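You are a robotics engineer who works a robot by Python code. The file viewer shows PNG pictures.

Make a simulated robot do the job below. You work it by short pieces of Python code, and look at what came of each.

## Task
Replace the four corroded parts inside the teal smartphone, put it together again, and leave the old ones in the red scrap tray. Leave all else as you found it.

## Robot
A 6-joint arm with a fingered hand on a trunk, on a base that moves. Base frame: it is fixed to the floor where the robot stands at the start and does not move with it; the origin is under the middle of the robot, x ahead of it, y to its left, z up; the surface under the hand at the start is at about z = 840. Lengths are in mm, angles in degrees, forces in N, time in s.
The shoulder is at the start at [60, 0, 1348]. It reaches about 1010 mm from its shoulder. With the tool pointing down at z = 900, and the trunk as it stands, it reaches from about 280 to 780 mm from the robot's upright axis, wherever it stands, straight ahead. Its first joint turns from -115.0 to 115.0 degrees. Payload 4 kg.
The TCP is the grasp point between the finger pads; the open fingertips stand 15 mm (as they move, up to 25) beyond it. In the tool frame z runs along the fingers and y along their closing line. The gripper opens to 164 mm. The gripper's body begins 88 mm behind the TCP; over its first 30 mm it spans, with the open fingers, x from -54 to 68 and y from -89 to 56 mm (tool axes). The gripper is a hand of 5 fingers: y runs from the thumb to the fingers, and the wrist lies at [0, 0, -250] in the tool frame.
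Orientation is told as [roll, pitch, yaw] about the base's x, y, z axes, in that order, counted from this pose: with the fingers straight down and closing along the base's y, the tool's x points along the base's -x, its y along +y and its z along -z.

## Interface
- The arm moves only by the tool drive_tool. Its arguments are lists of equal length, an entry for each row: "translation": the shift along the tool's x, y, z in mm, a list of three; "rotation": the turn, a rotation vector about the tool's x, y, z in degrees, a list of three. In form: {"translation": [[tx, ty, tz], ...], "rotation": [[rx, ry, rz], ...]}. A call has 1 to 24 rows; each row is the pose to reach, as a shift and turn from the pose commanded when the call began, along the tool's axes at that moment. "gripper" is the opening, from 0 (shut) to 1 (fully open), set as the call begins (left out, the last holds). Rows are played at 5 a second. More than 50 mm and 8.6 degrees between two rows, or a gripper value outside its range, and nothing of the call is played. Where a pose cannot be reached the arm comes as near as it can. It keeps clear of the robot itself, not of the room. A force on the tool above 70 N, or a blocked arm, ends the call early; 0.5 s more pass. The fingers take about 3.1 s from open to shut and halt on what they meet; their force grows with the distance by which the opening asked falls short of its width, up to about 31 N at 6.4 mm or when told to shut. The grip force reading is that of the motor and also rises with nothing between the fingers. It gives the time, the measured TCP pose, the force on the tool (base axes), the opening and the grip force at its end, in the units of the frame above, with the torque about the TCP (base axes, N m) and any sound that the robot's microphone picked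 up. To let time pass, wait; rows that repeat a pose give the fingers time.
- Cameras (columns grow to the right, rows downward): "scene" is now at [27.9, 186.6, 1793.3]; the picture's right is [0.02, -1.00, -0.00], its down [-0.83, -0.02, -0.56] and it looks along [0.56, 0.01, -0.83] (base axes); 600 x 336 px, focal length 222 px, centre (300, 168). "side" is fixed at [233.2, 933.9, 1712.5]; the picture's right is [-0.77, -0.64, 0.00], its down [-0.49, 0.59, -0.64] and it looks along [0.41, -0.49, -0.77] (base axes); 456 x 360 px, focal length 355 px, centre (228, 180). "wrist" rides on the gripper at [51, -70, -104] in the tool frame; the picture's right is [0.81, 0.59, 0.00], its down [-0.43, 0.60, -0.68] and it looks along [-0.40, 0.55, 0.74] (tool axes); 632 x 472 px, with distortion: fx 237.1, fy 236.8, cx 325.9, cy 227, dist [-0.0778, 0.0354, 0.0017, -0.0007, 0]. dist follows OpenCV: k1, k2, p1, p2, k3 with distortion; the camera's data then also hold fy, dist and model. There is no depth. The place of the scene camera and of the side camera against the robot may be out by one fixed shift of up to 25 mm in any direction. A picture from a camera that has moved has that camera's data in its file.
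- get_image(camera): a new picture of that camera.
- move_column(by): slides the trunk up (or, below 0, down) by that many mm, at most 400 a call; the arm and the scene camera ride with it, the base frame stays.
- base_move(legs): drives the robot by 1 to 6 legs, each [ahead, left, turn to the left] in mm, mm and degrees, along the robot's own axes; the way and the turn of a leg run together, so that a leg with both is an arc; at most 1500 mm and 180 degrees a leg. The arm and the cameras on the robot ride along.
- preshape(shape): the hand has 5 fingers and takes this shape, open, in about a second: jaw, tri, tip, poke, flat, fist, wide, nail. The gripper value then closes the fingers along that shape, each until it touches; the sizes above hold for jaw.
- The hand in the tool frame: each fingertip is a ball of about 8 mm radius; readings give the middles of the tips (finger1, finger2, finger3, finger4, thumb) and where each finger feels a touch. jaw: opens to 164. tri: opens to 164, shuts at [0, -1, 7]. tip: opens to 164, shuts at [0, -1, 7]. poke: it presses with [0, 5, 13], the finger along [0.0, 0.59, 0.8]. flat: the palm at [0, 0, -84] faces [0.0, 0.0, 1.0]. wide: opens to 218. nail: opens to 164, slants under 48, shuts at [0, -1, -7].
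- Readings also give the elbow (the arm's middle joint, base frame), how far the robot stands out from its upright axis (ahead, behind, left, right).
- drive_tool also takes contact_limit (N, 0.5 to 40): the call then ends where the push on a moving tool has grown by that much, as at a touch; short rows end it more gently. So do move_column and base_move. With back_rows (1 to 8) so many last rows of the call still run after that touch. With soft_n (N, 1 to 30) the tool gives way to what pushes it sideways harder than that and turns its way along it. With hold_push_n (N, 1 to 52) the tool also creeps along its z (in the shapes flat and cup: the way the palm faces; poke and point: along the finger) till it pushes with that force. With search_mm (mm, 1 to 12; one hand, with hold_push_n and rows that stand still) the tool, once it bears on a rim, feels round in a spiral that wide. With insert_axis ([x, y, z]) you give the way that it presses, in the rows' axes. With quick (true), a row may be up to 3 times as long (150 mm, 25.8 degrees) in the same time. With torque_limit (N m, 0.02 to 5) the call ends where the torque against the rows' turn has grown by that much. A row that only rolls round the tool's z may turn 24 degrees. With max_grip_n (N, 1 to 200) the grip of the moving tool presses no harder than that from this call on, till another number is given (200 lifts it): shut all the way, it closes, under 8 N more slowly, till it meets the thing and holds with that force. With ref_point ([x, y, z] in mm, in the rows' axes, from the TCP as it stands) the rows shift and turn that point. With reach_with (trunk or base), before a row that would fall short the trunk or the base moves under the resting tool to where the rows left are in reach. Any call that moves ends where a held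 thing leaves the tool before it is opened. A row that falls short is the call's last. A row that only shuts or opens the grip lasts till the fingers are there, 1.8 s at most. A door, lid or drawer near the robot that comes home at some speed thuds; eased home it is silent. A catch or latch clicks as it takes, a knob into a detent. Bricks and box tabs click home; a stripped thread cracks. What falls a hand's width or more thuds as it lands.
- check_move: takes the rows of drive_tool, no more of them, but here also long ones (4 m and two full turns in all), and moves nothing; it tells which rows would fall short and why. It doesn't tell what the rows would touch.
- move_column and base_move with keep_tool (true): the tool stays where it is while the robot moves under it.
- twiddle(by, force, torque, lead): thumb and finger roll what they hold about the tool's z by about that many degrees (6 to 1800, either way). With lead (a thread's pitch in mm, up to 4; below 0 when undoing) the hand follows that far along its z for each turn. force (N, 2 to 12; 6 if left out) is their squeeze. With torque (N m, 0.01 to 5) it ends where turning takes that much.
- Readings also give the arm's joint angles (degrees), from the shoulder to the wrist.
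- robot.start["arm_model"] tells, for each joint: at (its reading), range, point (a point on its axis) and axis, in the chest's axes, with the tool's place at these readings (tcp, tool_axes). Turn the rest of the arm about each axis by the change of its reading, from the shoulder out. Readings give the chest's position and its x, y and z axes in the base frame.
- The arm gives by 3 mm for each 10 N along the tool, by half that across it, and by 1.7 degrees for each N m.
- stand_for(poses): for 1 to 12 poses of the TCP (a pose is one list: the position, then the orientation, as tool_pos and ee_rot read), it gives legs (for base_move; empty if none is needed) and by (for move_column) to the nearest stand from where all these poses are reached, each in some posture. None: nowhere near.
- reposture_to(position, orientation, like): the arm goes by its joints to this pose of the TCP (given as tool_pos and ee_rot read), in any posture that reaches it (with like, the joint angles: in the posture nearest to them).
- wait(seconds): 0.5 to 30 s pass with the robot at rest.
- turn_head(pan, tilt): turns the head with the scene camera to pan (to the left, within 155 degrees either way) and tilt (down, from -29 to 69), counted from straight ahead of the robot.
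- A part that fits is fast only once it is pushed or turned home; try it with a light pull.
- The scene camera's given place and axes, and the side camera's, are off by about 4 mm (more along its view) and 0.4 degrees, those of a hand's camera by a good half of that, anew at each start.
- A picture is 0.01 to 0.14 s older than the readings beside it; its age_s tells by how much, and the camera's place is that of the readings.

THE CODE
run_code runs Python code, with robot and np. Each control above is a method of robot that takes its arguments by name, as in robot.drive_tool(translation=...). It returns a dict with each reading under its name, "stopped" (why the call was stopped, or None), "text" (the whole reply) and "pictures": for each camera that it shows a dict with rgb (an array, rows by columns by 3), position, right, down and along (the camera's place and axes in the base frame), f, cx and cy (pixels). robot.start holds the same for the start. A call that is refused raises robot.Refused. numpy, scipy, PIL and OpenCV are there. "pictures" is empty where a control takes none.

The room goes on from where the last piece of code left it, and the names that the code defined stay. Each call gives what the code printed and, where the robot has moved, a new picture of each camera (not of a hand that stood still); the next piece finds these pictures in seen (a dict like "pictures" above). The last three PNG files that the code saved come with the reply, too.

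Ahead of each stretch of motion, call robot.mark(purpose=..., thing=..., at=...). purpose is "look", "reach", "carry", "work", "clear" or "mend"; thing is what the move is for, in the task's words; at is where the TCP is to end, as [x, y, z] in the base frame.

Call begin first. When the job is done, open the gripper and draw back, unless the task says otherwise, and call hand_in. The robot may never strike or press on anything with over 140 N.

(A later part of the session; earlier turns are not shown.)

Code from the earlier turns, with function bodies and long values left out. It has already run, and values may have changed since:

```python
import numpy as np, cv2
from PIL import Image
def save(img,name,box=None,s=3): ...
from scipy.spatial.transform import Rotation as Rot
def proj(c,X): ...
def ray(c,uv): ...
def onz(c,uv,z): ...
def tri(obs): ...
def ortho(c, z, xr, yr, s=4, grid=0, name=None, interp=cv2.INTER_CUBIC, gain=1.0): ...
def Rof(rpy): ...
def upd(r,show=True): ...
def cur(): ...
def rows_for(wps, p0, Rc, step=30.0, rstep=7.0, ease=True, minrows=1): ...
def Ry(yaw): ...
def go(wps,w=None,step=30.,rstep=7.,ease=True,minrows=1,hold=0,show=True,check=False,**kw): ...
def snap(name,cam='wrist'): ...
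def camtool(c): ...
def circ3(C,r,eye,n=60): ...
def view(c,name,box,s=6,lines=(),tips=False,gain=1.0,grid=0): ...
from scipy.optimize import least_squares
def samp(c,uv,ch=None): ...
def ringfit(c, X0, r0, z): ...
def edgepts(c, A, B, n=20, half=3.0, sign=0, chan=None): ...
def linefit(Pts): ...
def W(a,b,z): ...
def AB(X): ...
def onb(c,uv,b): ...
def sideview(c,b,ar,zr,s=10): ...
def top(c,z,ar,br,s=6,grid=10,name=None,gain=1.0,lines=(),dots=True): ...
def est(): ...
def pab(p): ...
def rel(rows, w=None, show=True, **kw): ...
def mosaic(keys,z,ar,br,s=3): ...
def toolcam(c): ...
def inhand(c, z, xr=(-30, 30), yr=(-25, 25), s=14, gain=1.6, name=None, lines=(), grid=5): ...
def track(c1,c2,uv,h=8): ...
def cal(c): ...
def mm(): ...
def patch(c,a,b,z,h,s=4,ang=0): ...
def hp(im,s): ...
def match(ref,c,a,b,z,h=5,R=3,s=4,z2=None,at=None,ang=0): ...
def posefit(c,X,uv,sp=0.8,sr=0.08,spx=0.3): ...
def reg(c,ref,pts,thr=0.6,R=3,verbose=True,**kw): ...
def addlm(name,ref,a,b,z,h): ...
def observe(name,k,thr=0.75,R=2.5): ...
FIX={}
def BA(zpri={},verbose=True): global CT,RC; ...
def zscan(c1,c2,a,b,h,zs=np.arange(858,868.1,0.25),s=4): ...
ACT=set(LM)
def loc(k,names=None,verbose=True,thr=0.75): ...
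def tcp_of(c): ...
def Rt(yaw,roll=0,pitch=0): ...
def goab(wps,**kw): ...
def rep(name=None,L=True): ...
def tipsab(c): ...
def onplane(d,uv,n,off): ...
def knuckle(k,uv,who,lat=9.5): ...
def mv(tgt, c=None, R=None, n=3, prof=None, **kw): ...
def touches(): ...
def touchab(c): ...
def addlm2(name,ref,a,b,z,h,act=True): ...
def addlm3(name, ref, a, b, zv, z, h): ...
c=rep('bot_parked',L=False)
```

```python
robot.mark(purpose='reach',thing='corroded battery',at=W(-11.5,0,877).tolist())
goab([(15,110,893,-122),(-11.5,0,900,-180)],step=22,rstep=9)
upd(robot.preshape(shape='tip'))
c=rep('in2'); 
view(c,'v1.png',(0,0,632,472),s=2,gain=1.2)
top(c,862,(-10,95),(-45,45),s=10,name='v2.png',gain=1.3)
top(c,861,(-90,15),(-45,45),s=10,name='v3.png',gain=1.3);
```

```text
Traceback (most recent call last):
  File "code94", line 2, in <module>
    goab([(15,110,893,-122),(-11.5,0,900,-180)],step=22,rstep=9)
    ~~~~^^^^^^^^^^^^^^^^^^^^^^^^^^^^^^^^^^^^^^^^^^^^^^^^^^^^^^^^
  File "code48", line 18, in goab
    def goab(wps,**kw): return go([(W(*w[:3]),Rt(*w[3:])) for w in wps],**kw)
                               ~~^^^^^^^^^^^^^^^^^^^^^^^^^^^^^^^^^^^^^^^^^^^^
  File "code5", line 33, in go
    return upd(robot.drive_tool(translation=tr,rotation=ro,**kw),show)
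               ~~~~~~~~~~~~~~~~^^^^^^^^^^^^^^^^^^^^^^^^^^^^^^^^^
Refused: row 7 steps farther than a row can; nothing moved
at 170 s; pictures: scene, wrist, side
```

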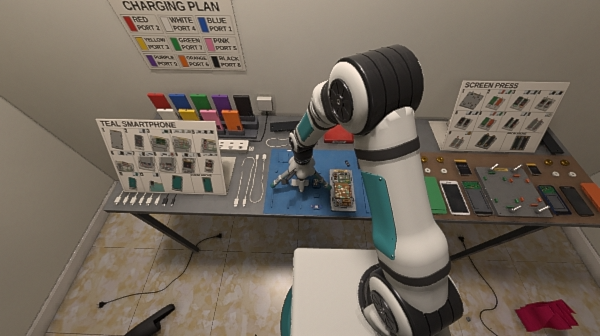

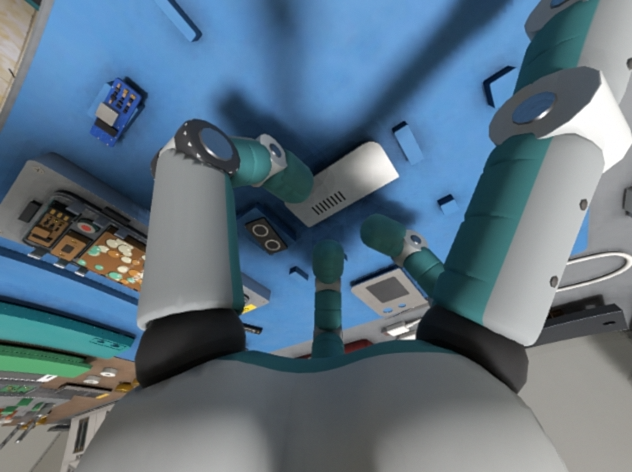

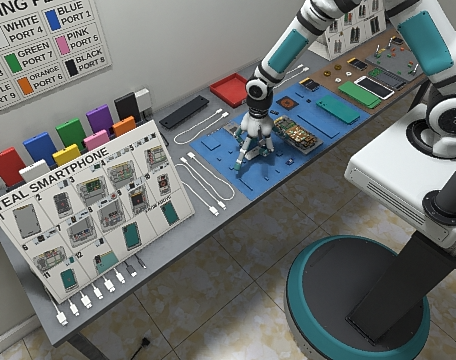

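```python
goab([(15,110,893,-122),(-11.5,0,900,-180)],step=22,rstep=8)
upd(robot.preshape(shape='tip'))
c=rep('in2'); 
view(c,'v1.png',(0,0,632,472),s=2,gain=1.2)
top(c,862,(-10,95),(-45,45),s=10,name='v2.png',gain=1.3)
top(c,861,(-90,15),(-45,45),s=10,name='v3.png',gain=1.3);
```

```text
t 173.2 pos [624.4, 84.6, 902.7] rot [0.2, -0.1, 170.3] F [-0.3, 0.3, -0.5] M [-0.01, -0.04, -0.01] w 39.0 g 0.0 stop None
   > joints allow a turn about the tool's z of: [70.0, -270.0]
t 174.1 pos [624.5, 85.0, 902.7] rot [0.3, 0.0, 170.5] F [0.3, 0.6, 0.4] M [0.01, 0.01, 0.0] w 155.8 g 0.1 stop None
at [-10.19  -0.86 902.7 ] yaw -179.45 tips [[112.9, -36.8, -10.9], [51.0, 71.6, 7.0], [-51.0, 71.2, 7.3], [-109.0, -36.3, -7.9], [0.1, -88.7, 7.1]]
loc in2 11 tcp [-10.71  -0.06 902.5 ] [   0.29    0.01 -179.48] res {'bt1': 0.1, 'bt2': 0.1, 'bt3': 0.2, 'bt4': 0.1, 'bt5': 0.0, 'lab1': 0.0, 'lab2': 0.1, 'labL': 1.6, 'stopLa': 1.6, 'stopN2': 1.5, 'stopNL': 0.2}
at 174 s; pictures: scene, wrist, side, v1.png, v2.png, v3.png
```

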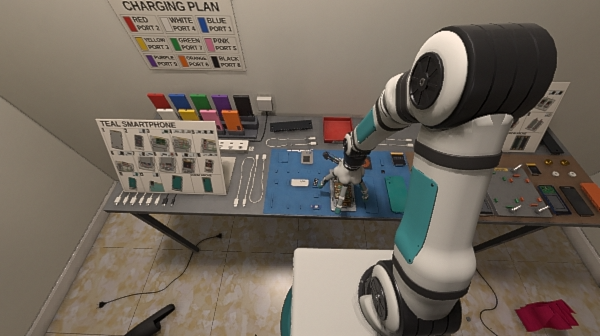

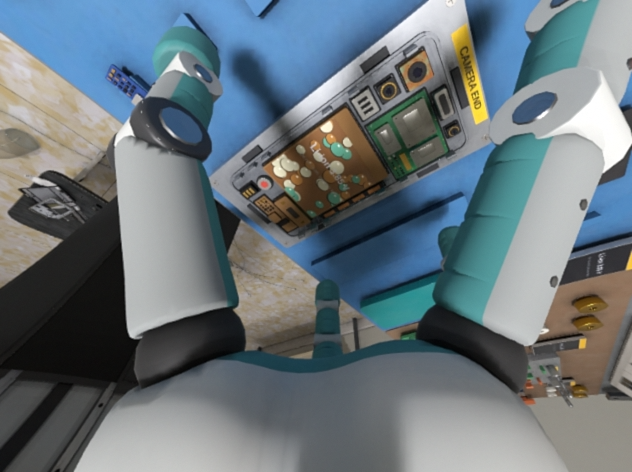

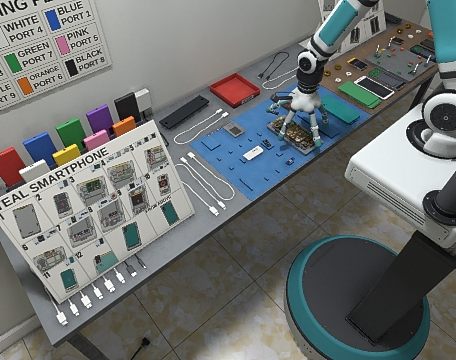

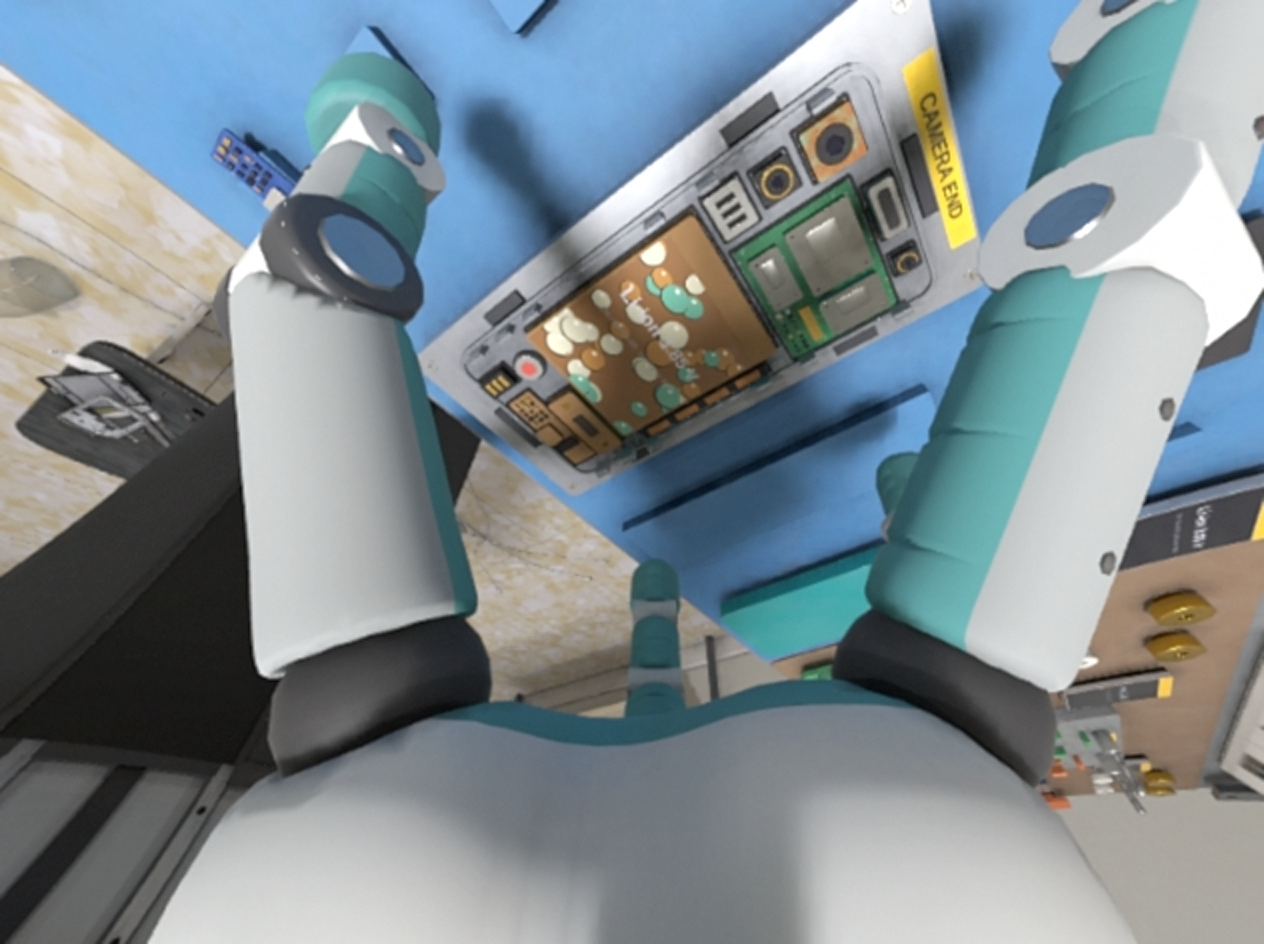

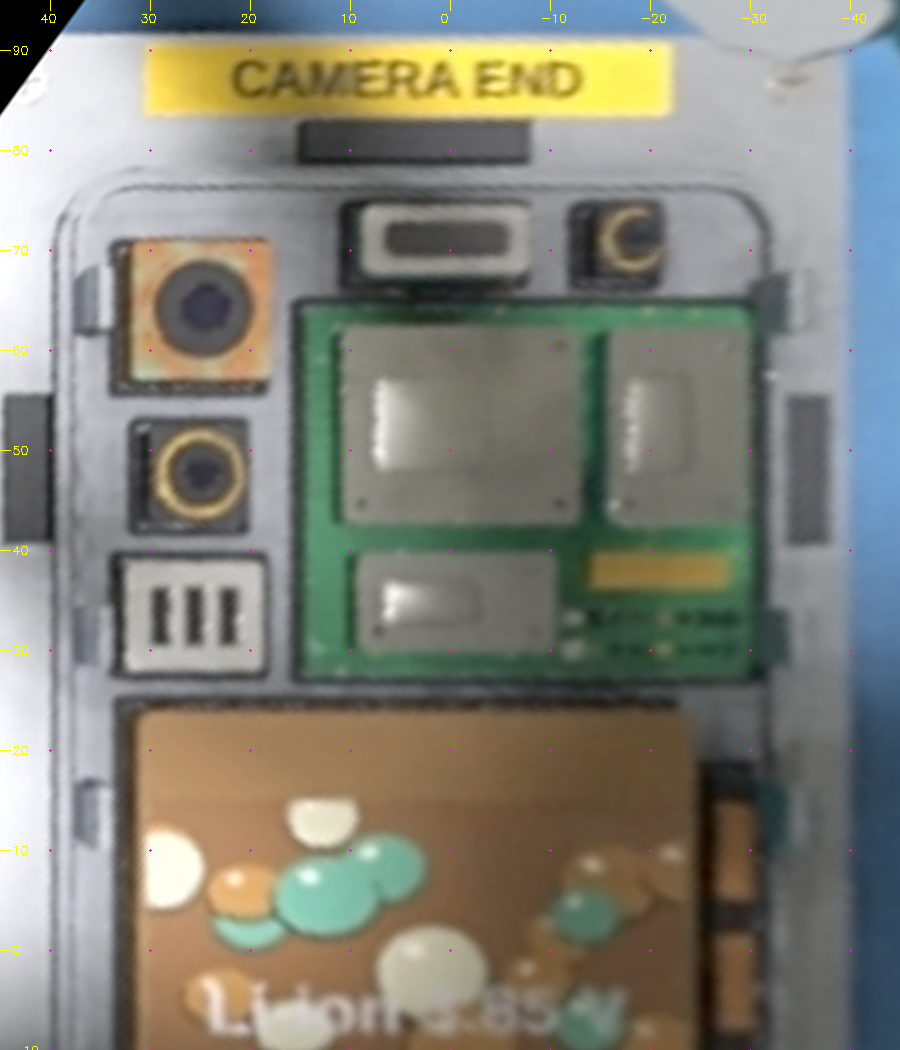

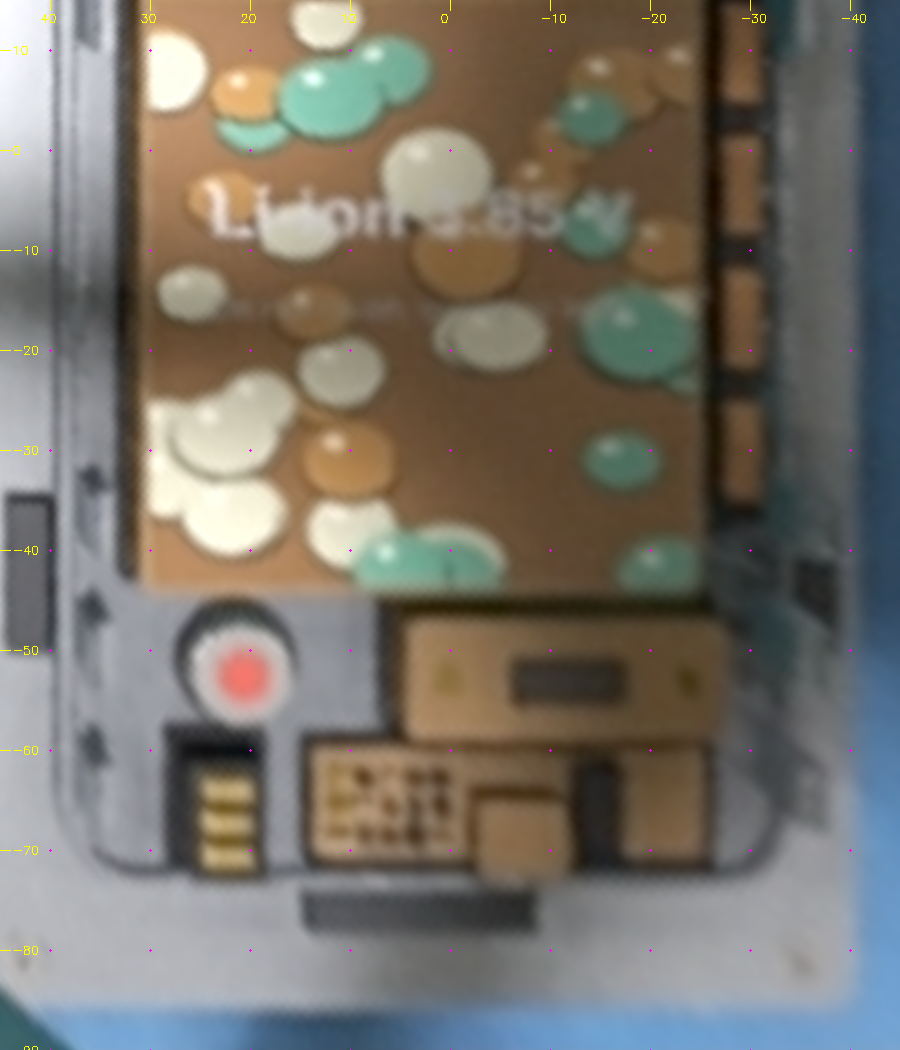

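```python
for k in ['bot_parked','bot_overpad','top_parked']:
    loc(k,thr=0.7)
c=FIX['in2']
pts=dict(spk=(-53,-12,5),spkpad=(-53,0,3),coin=(-53,21,4),jack=(-67,22,4),brd=(-66,5,4),usb=(-69,-7,4),chip=(-65,-15,3),bat=(-30,-17,4),bat2=(-30,15,5),deckA=(-46,6,3),deckB=(-59,16,3))
for n,(a,b,h) in pts.items():
    print(n,[(k,zscan(c,FIX[k],a,b,h,zs=np.arange(854,866.1,0.25))) for k in ['bot_parked','bot_overpad','bot2_up']])
for n,(a,b,h) in dict(ear=(71,1,5),fcam=(71,-18,4),con=(38,-21,5),sh=(41,-12,4),brdc=(27,-18,4),lab=(87,0,5),cam=(64,25,6),cam2=(47,25,5),per=(33,25,5)).items():
    print(n,[(k,zscan(c,FIX[k],a,b,h,zs=np.arange(852,866.1,0.25))) for k in ['bot_above','bot_touch','bot2_up','top_parked']])
a=top(FIX['bot2_up'],858,(-90,-35),(-45,45),s=10,gain=1.5); b=top(FIX['bot_parked'],858,(-90,-35),(-45,45),s=10,gain=1.5); d=top(c,858,(-90,-35),(-45,45),s=10,gain=1.3)
Image.fromarray(np.vstack([a,b,d])).save('v1.png')
```

```text
loc bot_parked 2 tcp [ 29.29 164.65 868.67] [ -0.3    0.39 -90.35] res {'scrNL2': 0.8, 'stopN2': 0.4}
loc: too few ['bt3']
loc: too few ['bt1']
spk [('bot_parked', (np.float64(863.0), 0.74)), ('bot_overpad', (np.float64(864.75), 0.59)), ('bot2_up', (np.float64(859.25), 0.35))]
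spkpad [('bot_parked', (np.float64(855.75), 0.75)), ('bot_overpad', (np.float64(855.5), 0.78)), ('bot2_up', (np.float64(864.25), 0.6))]
coin [('bot_parked', (np.float64(860.0), 0.65)), ('bot_overpad', (np.float64(859.75), 0.15)), ('bot2_up', (np.float64(854.0), 0.12))]
jack [('bot_parked', (np.float64(863.25), 0.47)), ('bot_overpad', (np.float64(865.75), 0.34)), ('bot2_up', (np.float64(859.25), 0.8))]
brd [('bot_parked', (np.float64(859.5), 0.33)), ('bot_overpad', (np.float64(855.5), 0.12)), ('bot2_up', (np.float64(858.75), 0.46))]
usb [('bot_parked', (np.float64(858.75), 0.14)), ('bot_overpad', (np.float64(858.25), 0.15)), ('bot2_up', (np.float64(862.25), 0.21))]
chip [('bot_parked', (np.float64(864.5), 0.66)), ('bot_overpad', (np.float64(861.0), 0.36)), ('bot2_up', (np.float64(855.0), 0.17))]
bat [('bot_parked', (np.float64(863.0), 0.64)), ('bot_overpad', (np.float64(856.75), 0.34)), ('bot2_up', (np.float64(864.25), 0.09))]
bat2 [('bot_parked', (np.float64(862.25), 0.44)), ('bot_overpad', (np.float64(855.25), 0.3)), ('bot2_up', (np.float64(861.75), 0.2))]
deckA [('bot_parked', (np.float64(864.25), 0.52)), ('bot_overpad', (np.float64(865.0), 0.62)), ('bot2_up', (np.float64(863.5), 0.28))]
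deckB [('bot_parked', (np.float64(855.25), 0.27)), ('bot_overpad', (np.float64(862.0), 0.3)), ('bot2_up', (np.float64(858.25), 0.64))]
ear [('bot_above', (np.float64(860.75), 0.83)), ('bot_touch', (np.float64(860.75), 0.83)), ('bot2_up', (np.float64(852.75), 0.26)), ('top_parked', (np.float64(860.0), 0.2))]
fcam [('bot_above', (np.float64(860.75), 0.53)), ('bot_touch', (np.float64(860.75), 0.41)), ('bot2_up', (np.float64(860.75), 0.63)), ('top_parked', (np.float64(863.25), 0.24))]
con [('bot_above', (np.float64(860.5), 0.58)), ('bot_touch', (np.float64(860.5), 0.57)), ('bot2_up', (np.float64(861.0), 0.61)), ('top_parked', (np.float64(852.0), 0.28))]
sh [('bot_above', (np.float64(861.5), 0.55)), ('bot_touch', (np.float64(852.0), 0.84)), ('bot2_up', (np.float64(861.75), 0.6)), ('top_parked', (np.float64(853.25), 0.67))]
brdc [('bot_above', (np.float64(852.25), 0.57)), ('bot_touch', (np.float64(853.5), 0.51)), ('bot2_up', (np.float64(858.75), 0.35)), ('top_parked', (np.float64(863.0), 0.33))]
lab [('bot_above', (np.float64(853.0), 0.38)), ('bot_touch', (np.float64(853.5), 0.33)), ('bot2_up', (np.float64(852.0), -0.03)), ('top_parked', (np.float64(854.5), 0.49))]
cam [('bot_above', (np.float64(854.75), 0.4)), ('bot_touch', (np.float64(856.0), 0.09)), ('bot2_up', (np.float64(866.0), 0.08)), ('top_parked', (np.float64(862.75), 0.42))]
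cam2 [('bot_above', (np.float64(860.5), 0.25)), ('bot_touch', (np.float64(863.75), 0.1)), ('bot2_up', (np.float64(862.25), 0.47)), ('top_parked', (np.float64(861.5), 0.54))]
per [('bot_above', (np.float64(862.5), 0.23)), ('bot_touch', (np.float64(853.5), 0.16)), ('bot2_up', (np.float64(859.5), 0.63)), ('top_parked', (np.float64(860.5), 0.49))]
at 174 s; pictures: v1.png
```

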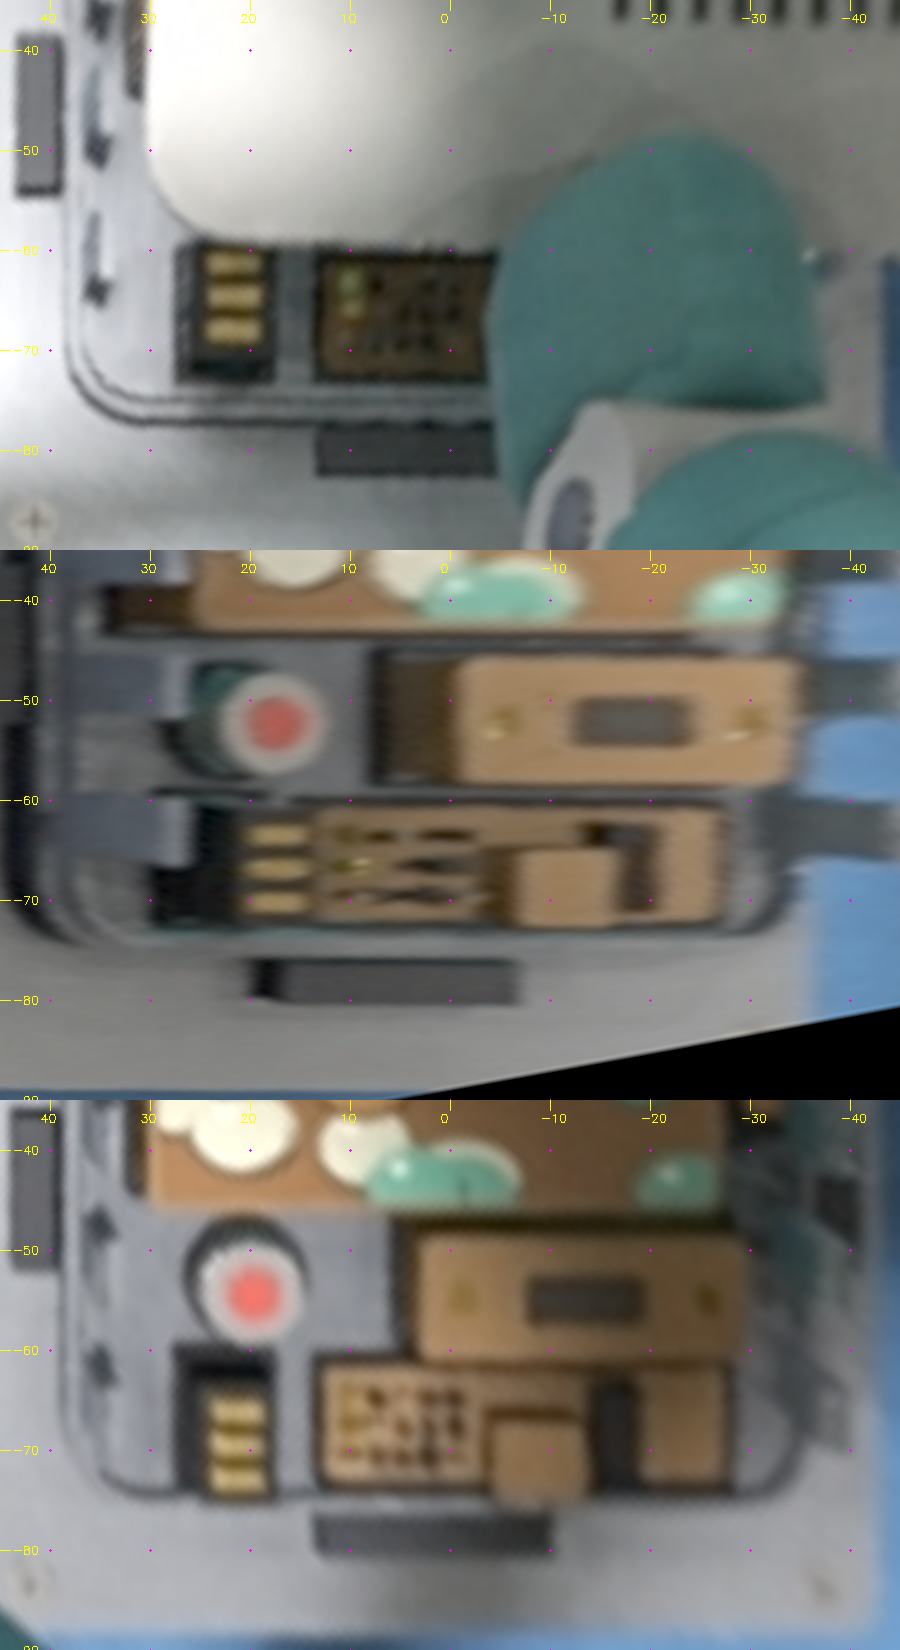

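```python
c=FIX['in2']
for n,(a,b,z,h) in dict(cam2=(47.5,25,862,5),per=(33.3,25.5,862,5),con=(38,-21,862,5),shA=(43,-12.5,862,4),ear=(71,1,862,6),fcam=(70.5,-17.5,862,4)).items():
    addlm3(n,'in2',a,b,z,dict(cam2=863.5,per=861.5,con=860.6,shA=861.6,ear=860.8,fcam=860.8)[n],h)
for n in ['stopLa','stopN2','labL']: ACT.discard(n)
mv((-11.5,-0.9,882),c,R=Rt(-180),prof=[(0.1,0.05),(0.25,0.12),(0.4,0.22),(0.55,0.34),(0.7,0.47),(0.8,0.6),(0.9,0.72),(1,0.83),(1,0.92),(1,0.97),(1,1)],w=50.5)
c=rep('bat_above'); print(tipsab(c))
top(c,862.9,(-55,40),(-45,45),s=10,name='v2.png',gain=1.3);
```

```text
cmd d [ -0.79  -0.84 -20.5 ]
t 176.8 pos [623.1, 85.7, 881.0] rot [0.0, 0.2, 169.5] F [0.9, 0.2, 0.5] M [0.03, 0.0, 0.0] w 50.7 g 0.1 stop None
   > joints allow a turn about the tool's z of: [70.0, -270.0]
at [-11.69  -0.42 881.  ] yaw -180.45 tips [[112.7, -36.6, -11.5], [19.1, 26.2, 7.3], [-17.9, 26.2, 7.0], [-112.1, -36.0, -10.3], [-0.4, -33.8, 6.6]]
loc bat_above 13 tcp [-11.48  -0.79 881.59] [   0.      0.23 -180.49] res {'bt1': 0.1, 'bt2': 0.2, 'bt3': 0.3, 'bt4': 0.0, 'bt5': 0.1, 'cam2': 0.1, 'con': 0.2, 'ear': 0.2, 'fcam': 0.2, 'lab1': 0.1, 'lab2': 0.1, 'per': 0.1, 'shA': 0.3}
[[ 101.48   34.85  893.54]
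 [   7.43  -27.16  874.37]
 [ -29.57  -26.84  874.52]
 [-123.31   36.16  891.44]
 [ -11.57   33.01  874.99]]
at 177 s; pictures: scene, wrist, side, v2.png
```

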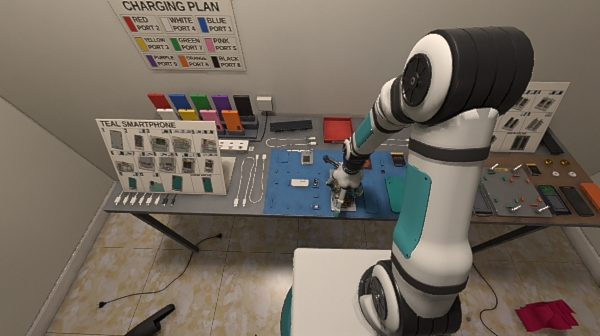

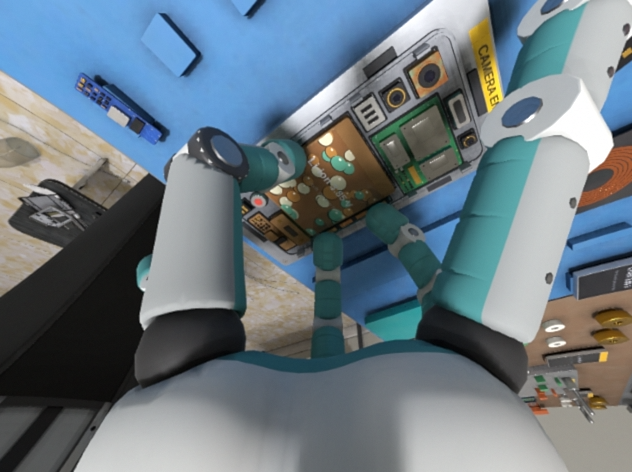

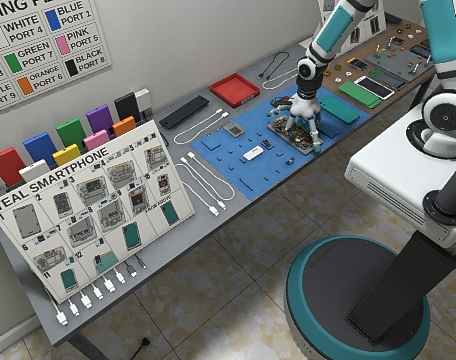

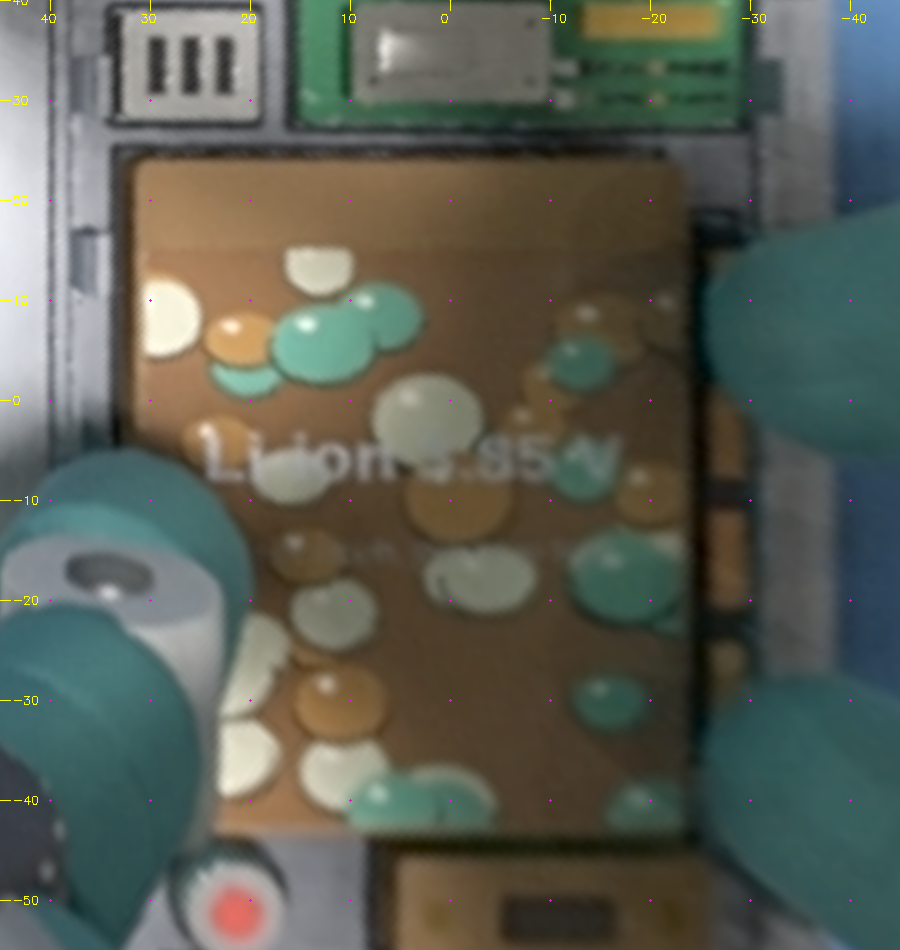

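```python
rel([(0,-0.8,-1),(0,-1.3,-2.5),(0,-1.3,-3.5),(0,-1.3,-4.2),(0,-1.3,-4.9),(0,-1.3,-5.6),(0,-1.3,-6.3),(0,-1.3,-7)],contact_limit=2.5)
c=rep('bat_touch'); touchab(c); print(tipsab(c))
view(c,'v1.png',(200,80,460,300),s=5,gain=1.4)
```

```text
t 178.9 pos [622.0, 82.9, 877.7] rot [0.0, 0.2, 169.5] F [0.9, -0.4, 2.1] M [0.08, -0.03, -0.02] w 49.9 g 0.0 stop stopped in row 8: the force on the tool changed by as much as was asked; the commanded pose now lies on the row's line, as far along as the tool got
   > touch: [-, -, -, -, [-0.3, -33.5, 14.0]]
   > joints allow a turn about the tool's z of: [70.0, -270.0]
   > stopped in row 8: the force on the tool changed by as much as was asked; the commanded pose now lies on the row's line, as far along as the tool got
at [-12.28  -3.37 877.7 ] yaw -180.45 tips [[112.7, -36.6, -11.5], [19.7, 26.6, 7.1], [-17.9, 26.2, 7.0], [-112.3, -35.8, -10.7], [0.2, -33.7, 7.2]]
loc bat_touch 13 tcp [-11.47  -2.26 877.29] [  -0.      0.23 -180.48] res {'bt1': 0.1, 'bt2': 0.3, 'bt3': 0.3, 'bt4': 0.2, 'bt5': 0.1, 'cam2': 0.2, 'con': 0.1, 'ear': 0.2, 'fcam': 0.1, 'lab1': 0.1, 'lab2': 0.0, 'per': 0.2, 'shA': 0.2}
  touch th [-11.43  31.24 863.29] off [-0.5  0.2  6.8]
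[[ 101.49   33.39  889.24]
 [   8.03  -29.02  870.27]
 [ -29.56  -28.3   870.22]
 [-123.5    34.49  887.54]
 [ -10.96   31.44  870.09]]
at 179 s; pictures: scene, wrist, side, v1.png
```

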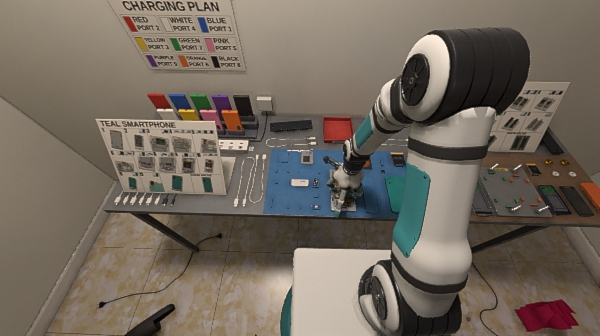

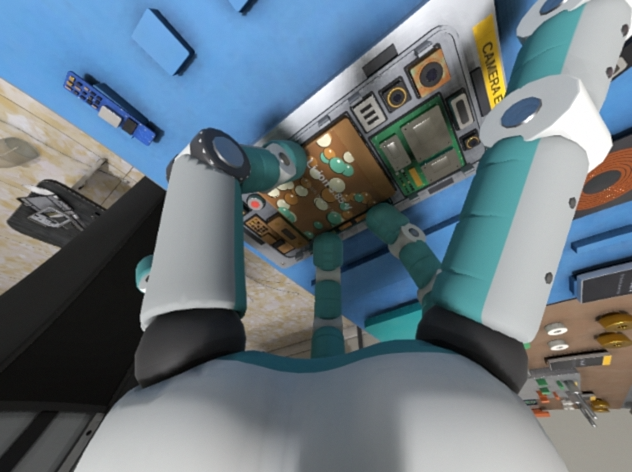

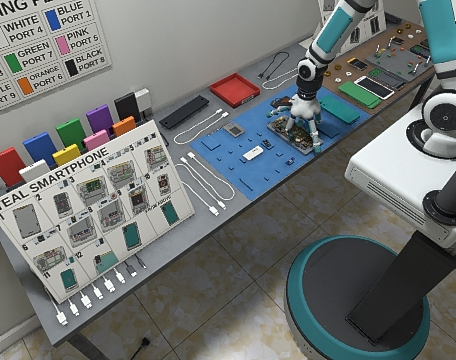

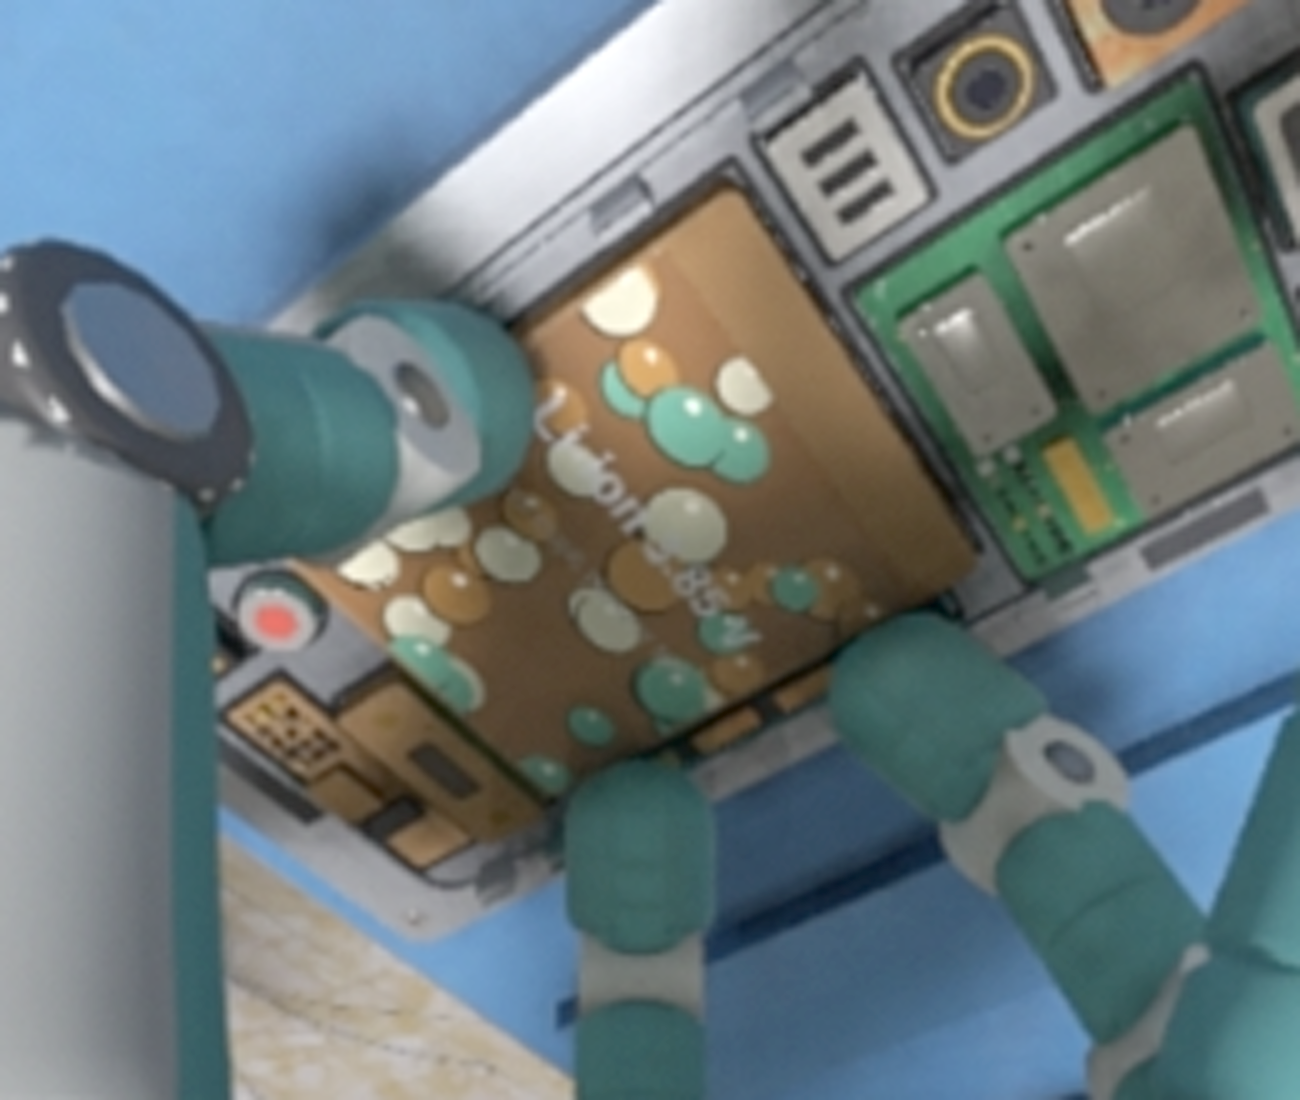

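```python
rel([(0,0,-0.5),(0,0,-0.9),(0,0,-1.2),(0,0,-1.2),(0,0,-1.2),(0,0,-1.2)],w=36,max_grip_n=12)
c=rep('bat_grip'); touchab(c); print(tipsab(c))
view(c,'v1.png',(200,80,460,300),s=5,gain=1.4)
```

```text
t 180.8 pos [621.8, 82.7, 877.5] rot [-0.2, 0.5, 169.6] F [1.2, 0.6, 5.7] M [0.13, 0.0, 0.06] w 46.7 g 12.5 stop None
   > mean force: [-0.39, 0.52, 5.41]
   > touch: [-, [17.7, 21.9, 14.9], [-18.9, 21.9, 15.1], -, [1.8, -34.0, 15.5]]
   > joints allow a turn about the tool's z of: [70.0, -270.0]
at [-12.44  -3.6  877.5 ] yaw -180.35 tips [[94.3, -30.0, 4.6], [14.9, 25.3, 5.8], [-15.1, 25.6, 6.1], [-91.9, -30.2, 3.7], [0.4, -31.4, 6.9]]
loc bat_grip 9 tcp [-11.61  -2.59 876.93] [  -0.2     0.51 -180.37] res {'bt1': 0.1, 'bt2': 0.1, 'bt3': 0.3, 'bt4': 0.1, 'bt5': 0.2, 'cam2': 0.2, 'con': 0.2, 'per': 0.1, 'shA': 0.4}
  touch f2 [  6.08 -24.55 862.11] off [ 2.8 -3.4  9.1]
  touch f3 [-30.52 -24.31 861.58] off [-3.8 -3.7  9. ]
  touch th [ -9.45  31.45 861.56] off [ 1.4 -2.6  8.6]
[[  82.92   26.81  873.27]
 [   3.18  -27.97  871.17]
 [ -26.82  -28.07  870.6 ]
 [-103.28   28.22  872.52]
 [ -10.94   28.83  870.14]]
at 181 s; pictures: scene, wrist, side, v1.png
```

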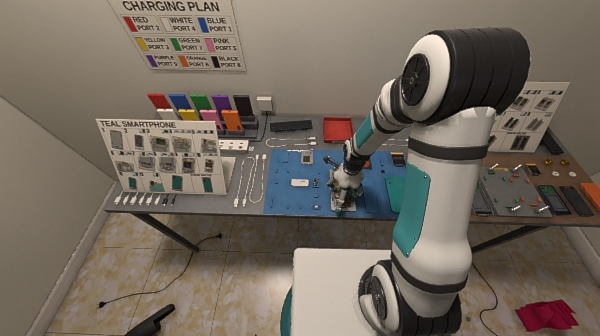

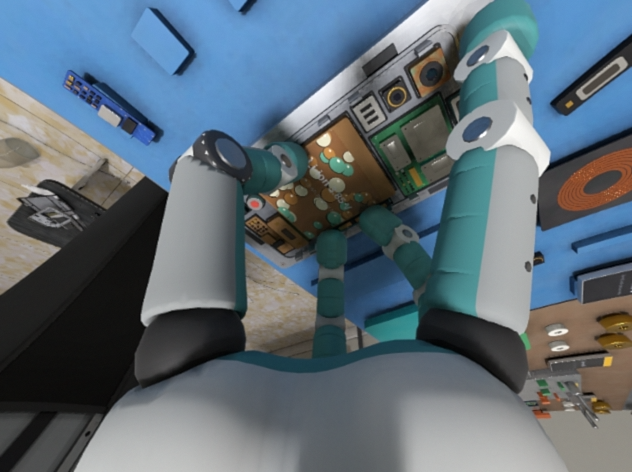

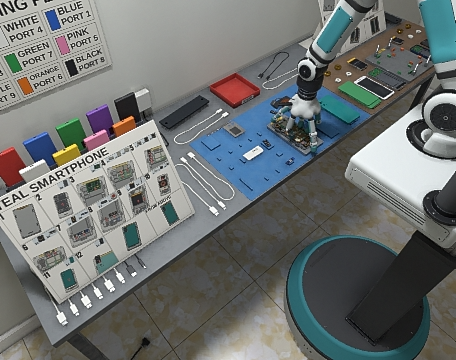

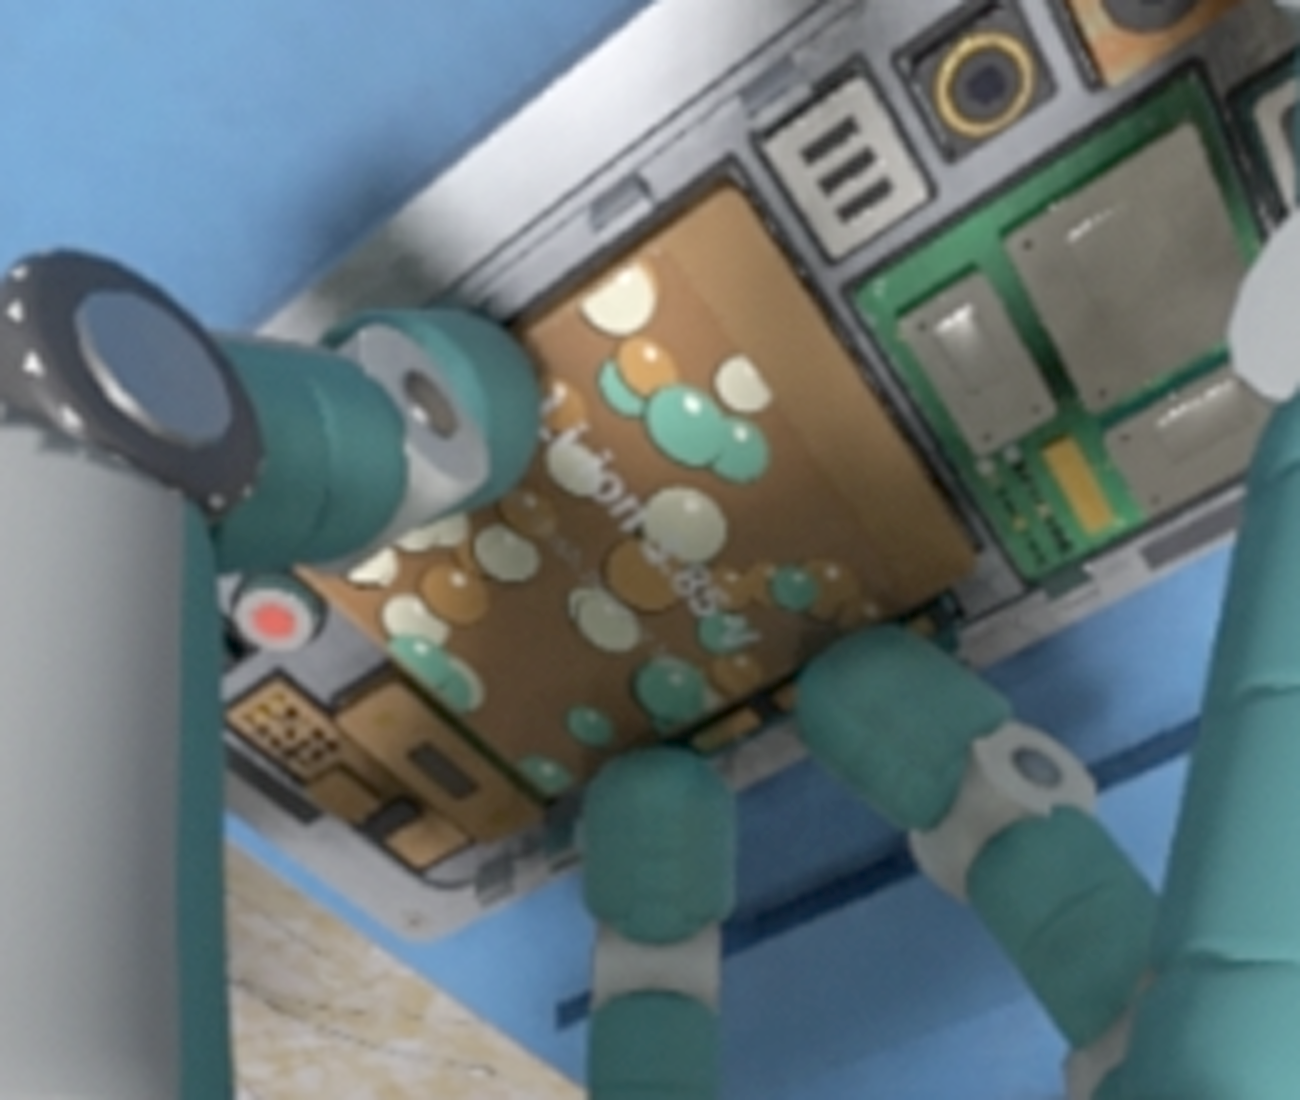

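```python
robot.mark(purpose='work',thing='pull the corroded battery out',at=W(-11.6,-2.6,890).tolist())
rel([(0,0,1.5),(0,0,3.3),(0,0,5.2),(0,0,7.5),(0,0,10.5),(0,0,14)],contact_limit=26)
for n in ['bt1','bt2','bt3','bt4','bt5']: ACT.discard(n)
c=rep('bat_pull'); touchab(c); print(tipsab(c))
view(c,'v1.png',(200,80,460,300),s=5,gain=1.4)
```

```text
t 182.6 pos [623.0, 84.8, 887.3] rot [0.1, 0.3, 169.5] F [-0.8, 0.6, -0.1] M [0.01, 0.03, -0.01] w 37.3 g 11.7 stop stopped in row 6: the held thing left the tool; the commanded pose is now the measured one
   > joints allow a turn about the tool's z of: [70.0, -270.0]
   > heard: pop
   > stopped in row 6: the held thing left the tool; the commanded pose is now the measured one
at [-11.63  -1.32 887.3 ] yaw -180.45 tips [[108.9, -34.6, -6.9], [12.4, 16.8, 3.4], [-13.6, 16.9, 5.0], [-109.0, -34.8, -6.5], [-0.4, -21.5, 3.6]]
loc bat_pull 8 tcp [-11.78  -2.52 886.49] [   0.1     0.29 -180.45] res {'cam2': 0.0, 'con': 0.1, 'ear': 0.2, 'fcam': 0.1, 'lab1': 0.1, 'lab2': 0.1, 'per': 0.1, 'shA': 0.2}
[[  97.36   31.23  893.88]
 [   0.51  -19.43  883.18]
 [ -25.48  -19.32  881.45]
 [-120.53   33.15  892.37]
 [ -11.99   18.97  882.85]]
at 183 s; pictures: scene, wrist, side, v1.png
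```

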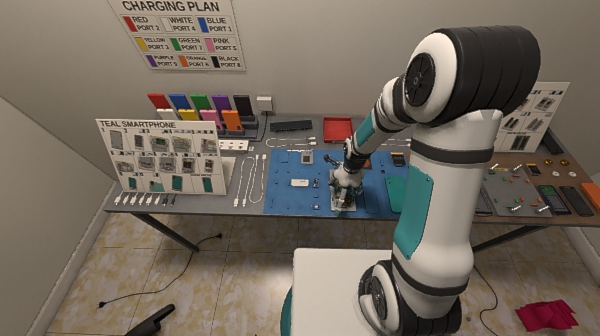

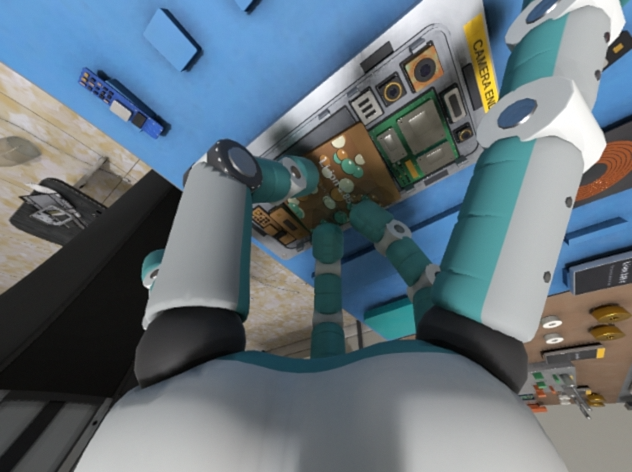

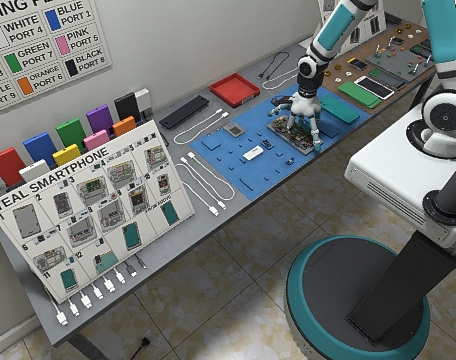

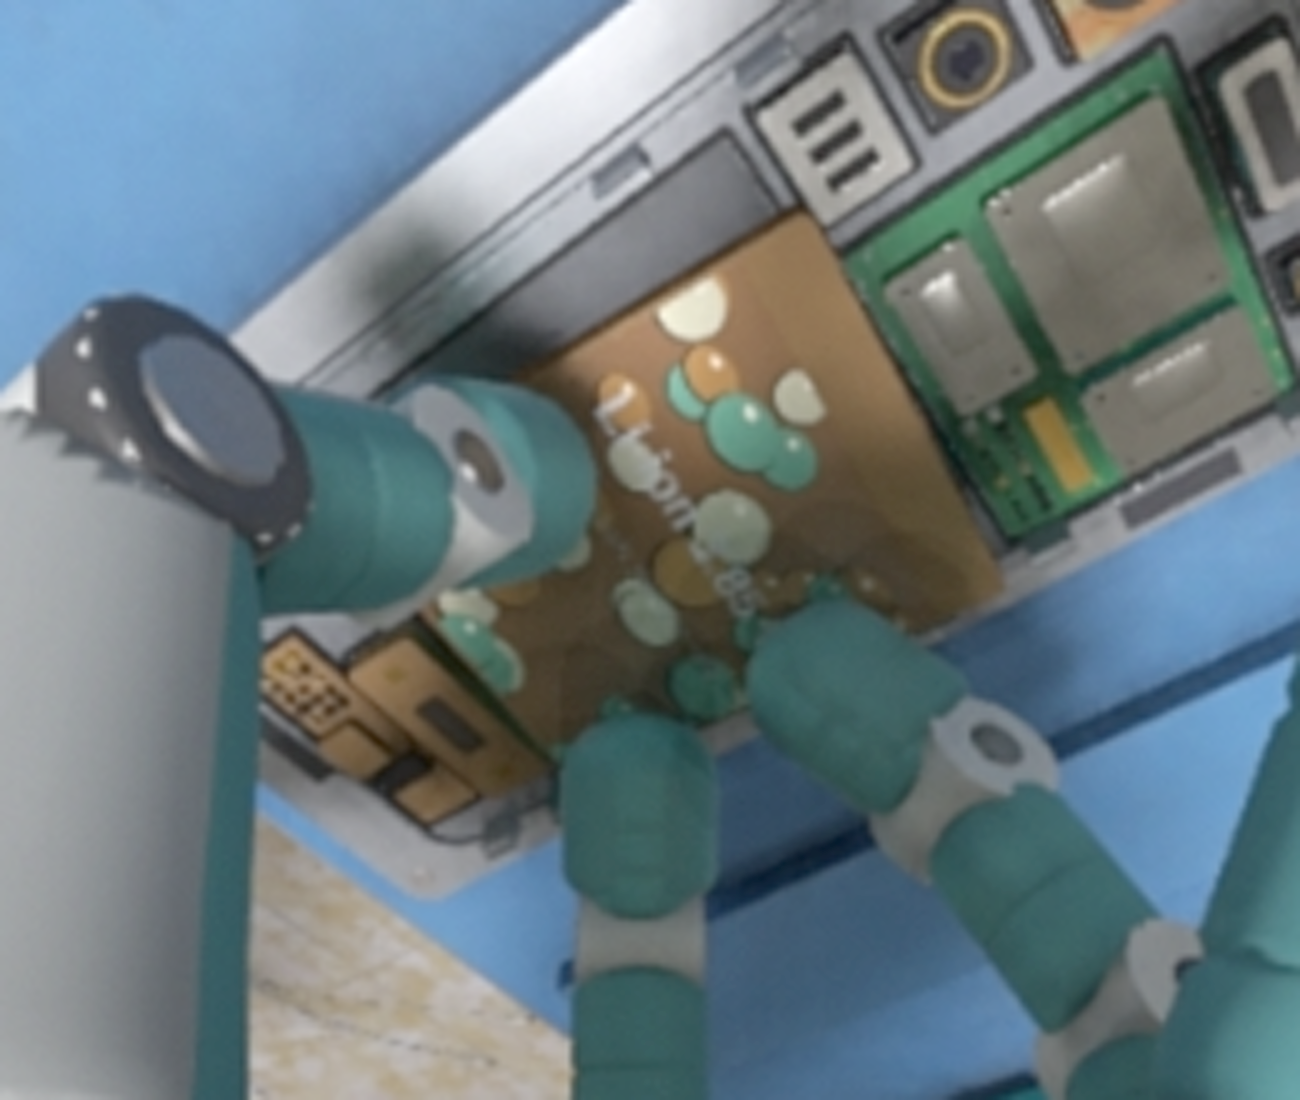

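```python
def objfit(ref,c,pts,z0,guess,h=4,R=2.5,thr=0.7,it=3,prior=(5,5,3,3,3,5),piv=None,verbose=True):
    # pts: (a,b) on a flat top at height z0 in picture ref; fit its rigid move [da,db,dz,ra,rb,rz] seen in picture c
    P=np.array([[a,b,z0] for a,b in pts],float); piv=P.mean(0) if piv is None else np.array(piv,float); x=np.array(guess,float); g=x.copy()
    T=lambda x,P:(Rot.from_rotvec(np.radians(x[3:])).as_matrix()@(P-piv).T).T+piv+x[:3]
    for _ in range(it):
        Q=T(x,P); I=[];U=[]
        for i,(p,q) in enumerate(zip(P,Q)):
            m=match(ref,c,p[0],p[1],z0,h,R,z2=q[2],at=(q[0],q[1]),ang=x[5])
            if m is not None and m[2]>thr: I.append(i); U.append(proj(c,W(m[0],m[1],q[2])))
        U=np.array(U)
        f=lambda x:np.r_[(proj(c,np.array([W(*q) for q in T(x,P[I])]))-U).ravel()/0.15,(x-g)/np.array(prior)]
        o=least_squares(f,x,loss='cauchy',f_scale=2); x=o.x
    sd=np.sqrt(np.diag(np.linalg.inv(o.jac.T@o.jac)))
    if verbose: print('n',len(I),'x',x.round(2),'sd',sd.round(2),'rms px',(np.sqrt(np.mean(o.fun[:-6]**2))*0.15).round(2))
    return x,lambda P:T(x,np.atleast_2d(np.array(P,float)))
c=FIX['bat_pull']
top(c,863.5,(-55,40),(-45,45),s=10,name='v2.png',gain=1.5)
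pts=[(a,b) for a in (13,6,-2,-9,-18,-30,-38) for b in (27,20,12,4,-4,-13)]
x,T=objfit(FIX['in2'],c,pts,862.9,[1,-8,1,0,0,0],piv=(-9.5,4,862.9))
print(T([[24.3,31.6,862.9],[24.3,-23.6,862.9],[-43.3,31.6,862.9],[-43.3,-23.6,862.9]]))
```

```text
n 29 x [ 2.01 -7.18  2.15 -3.66 -0.78 -3.68] sd [0.08 0.13 0.24 0.26 0.21 0.08] rms px 0.14
[[ 28.024  22.158 863.833]
 [ 24.46  -32.816 867.328]
 [-39.43   26.465 862.779]
 [-42.995 -28.509 866.273]]
at 183 s; pictures: v2.png
```

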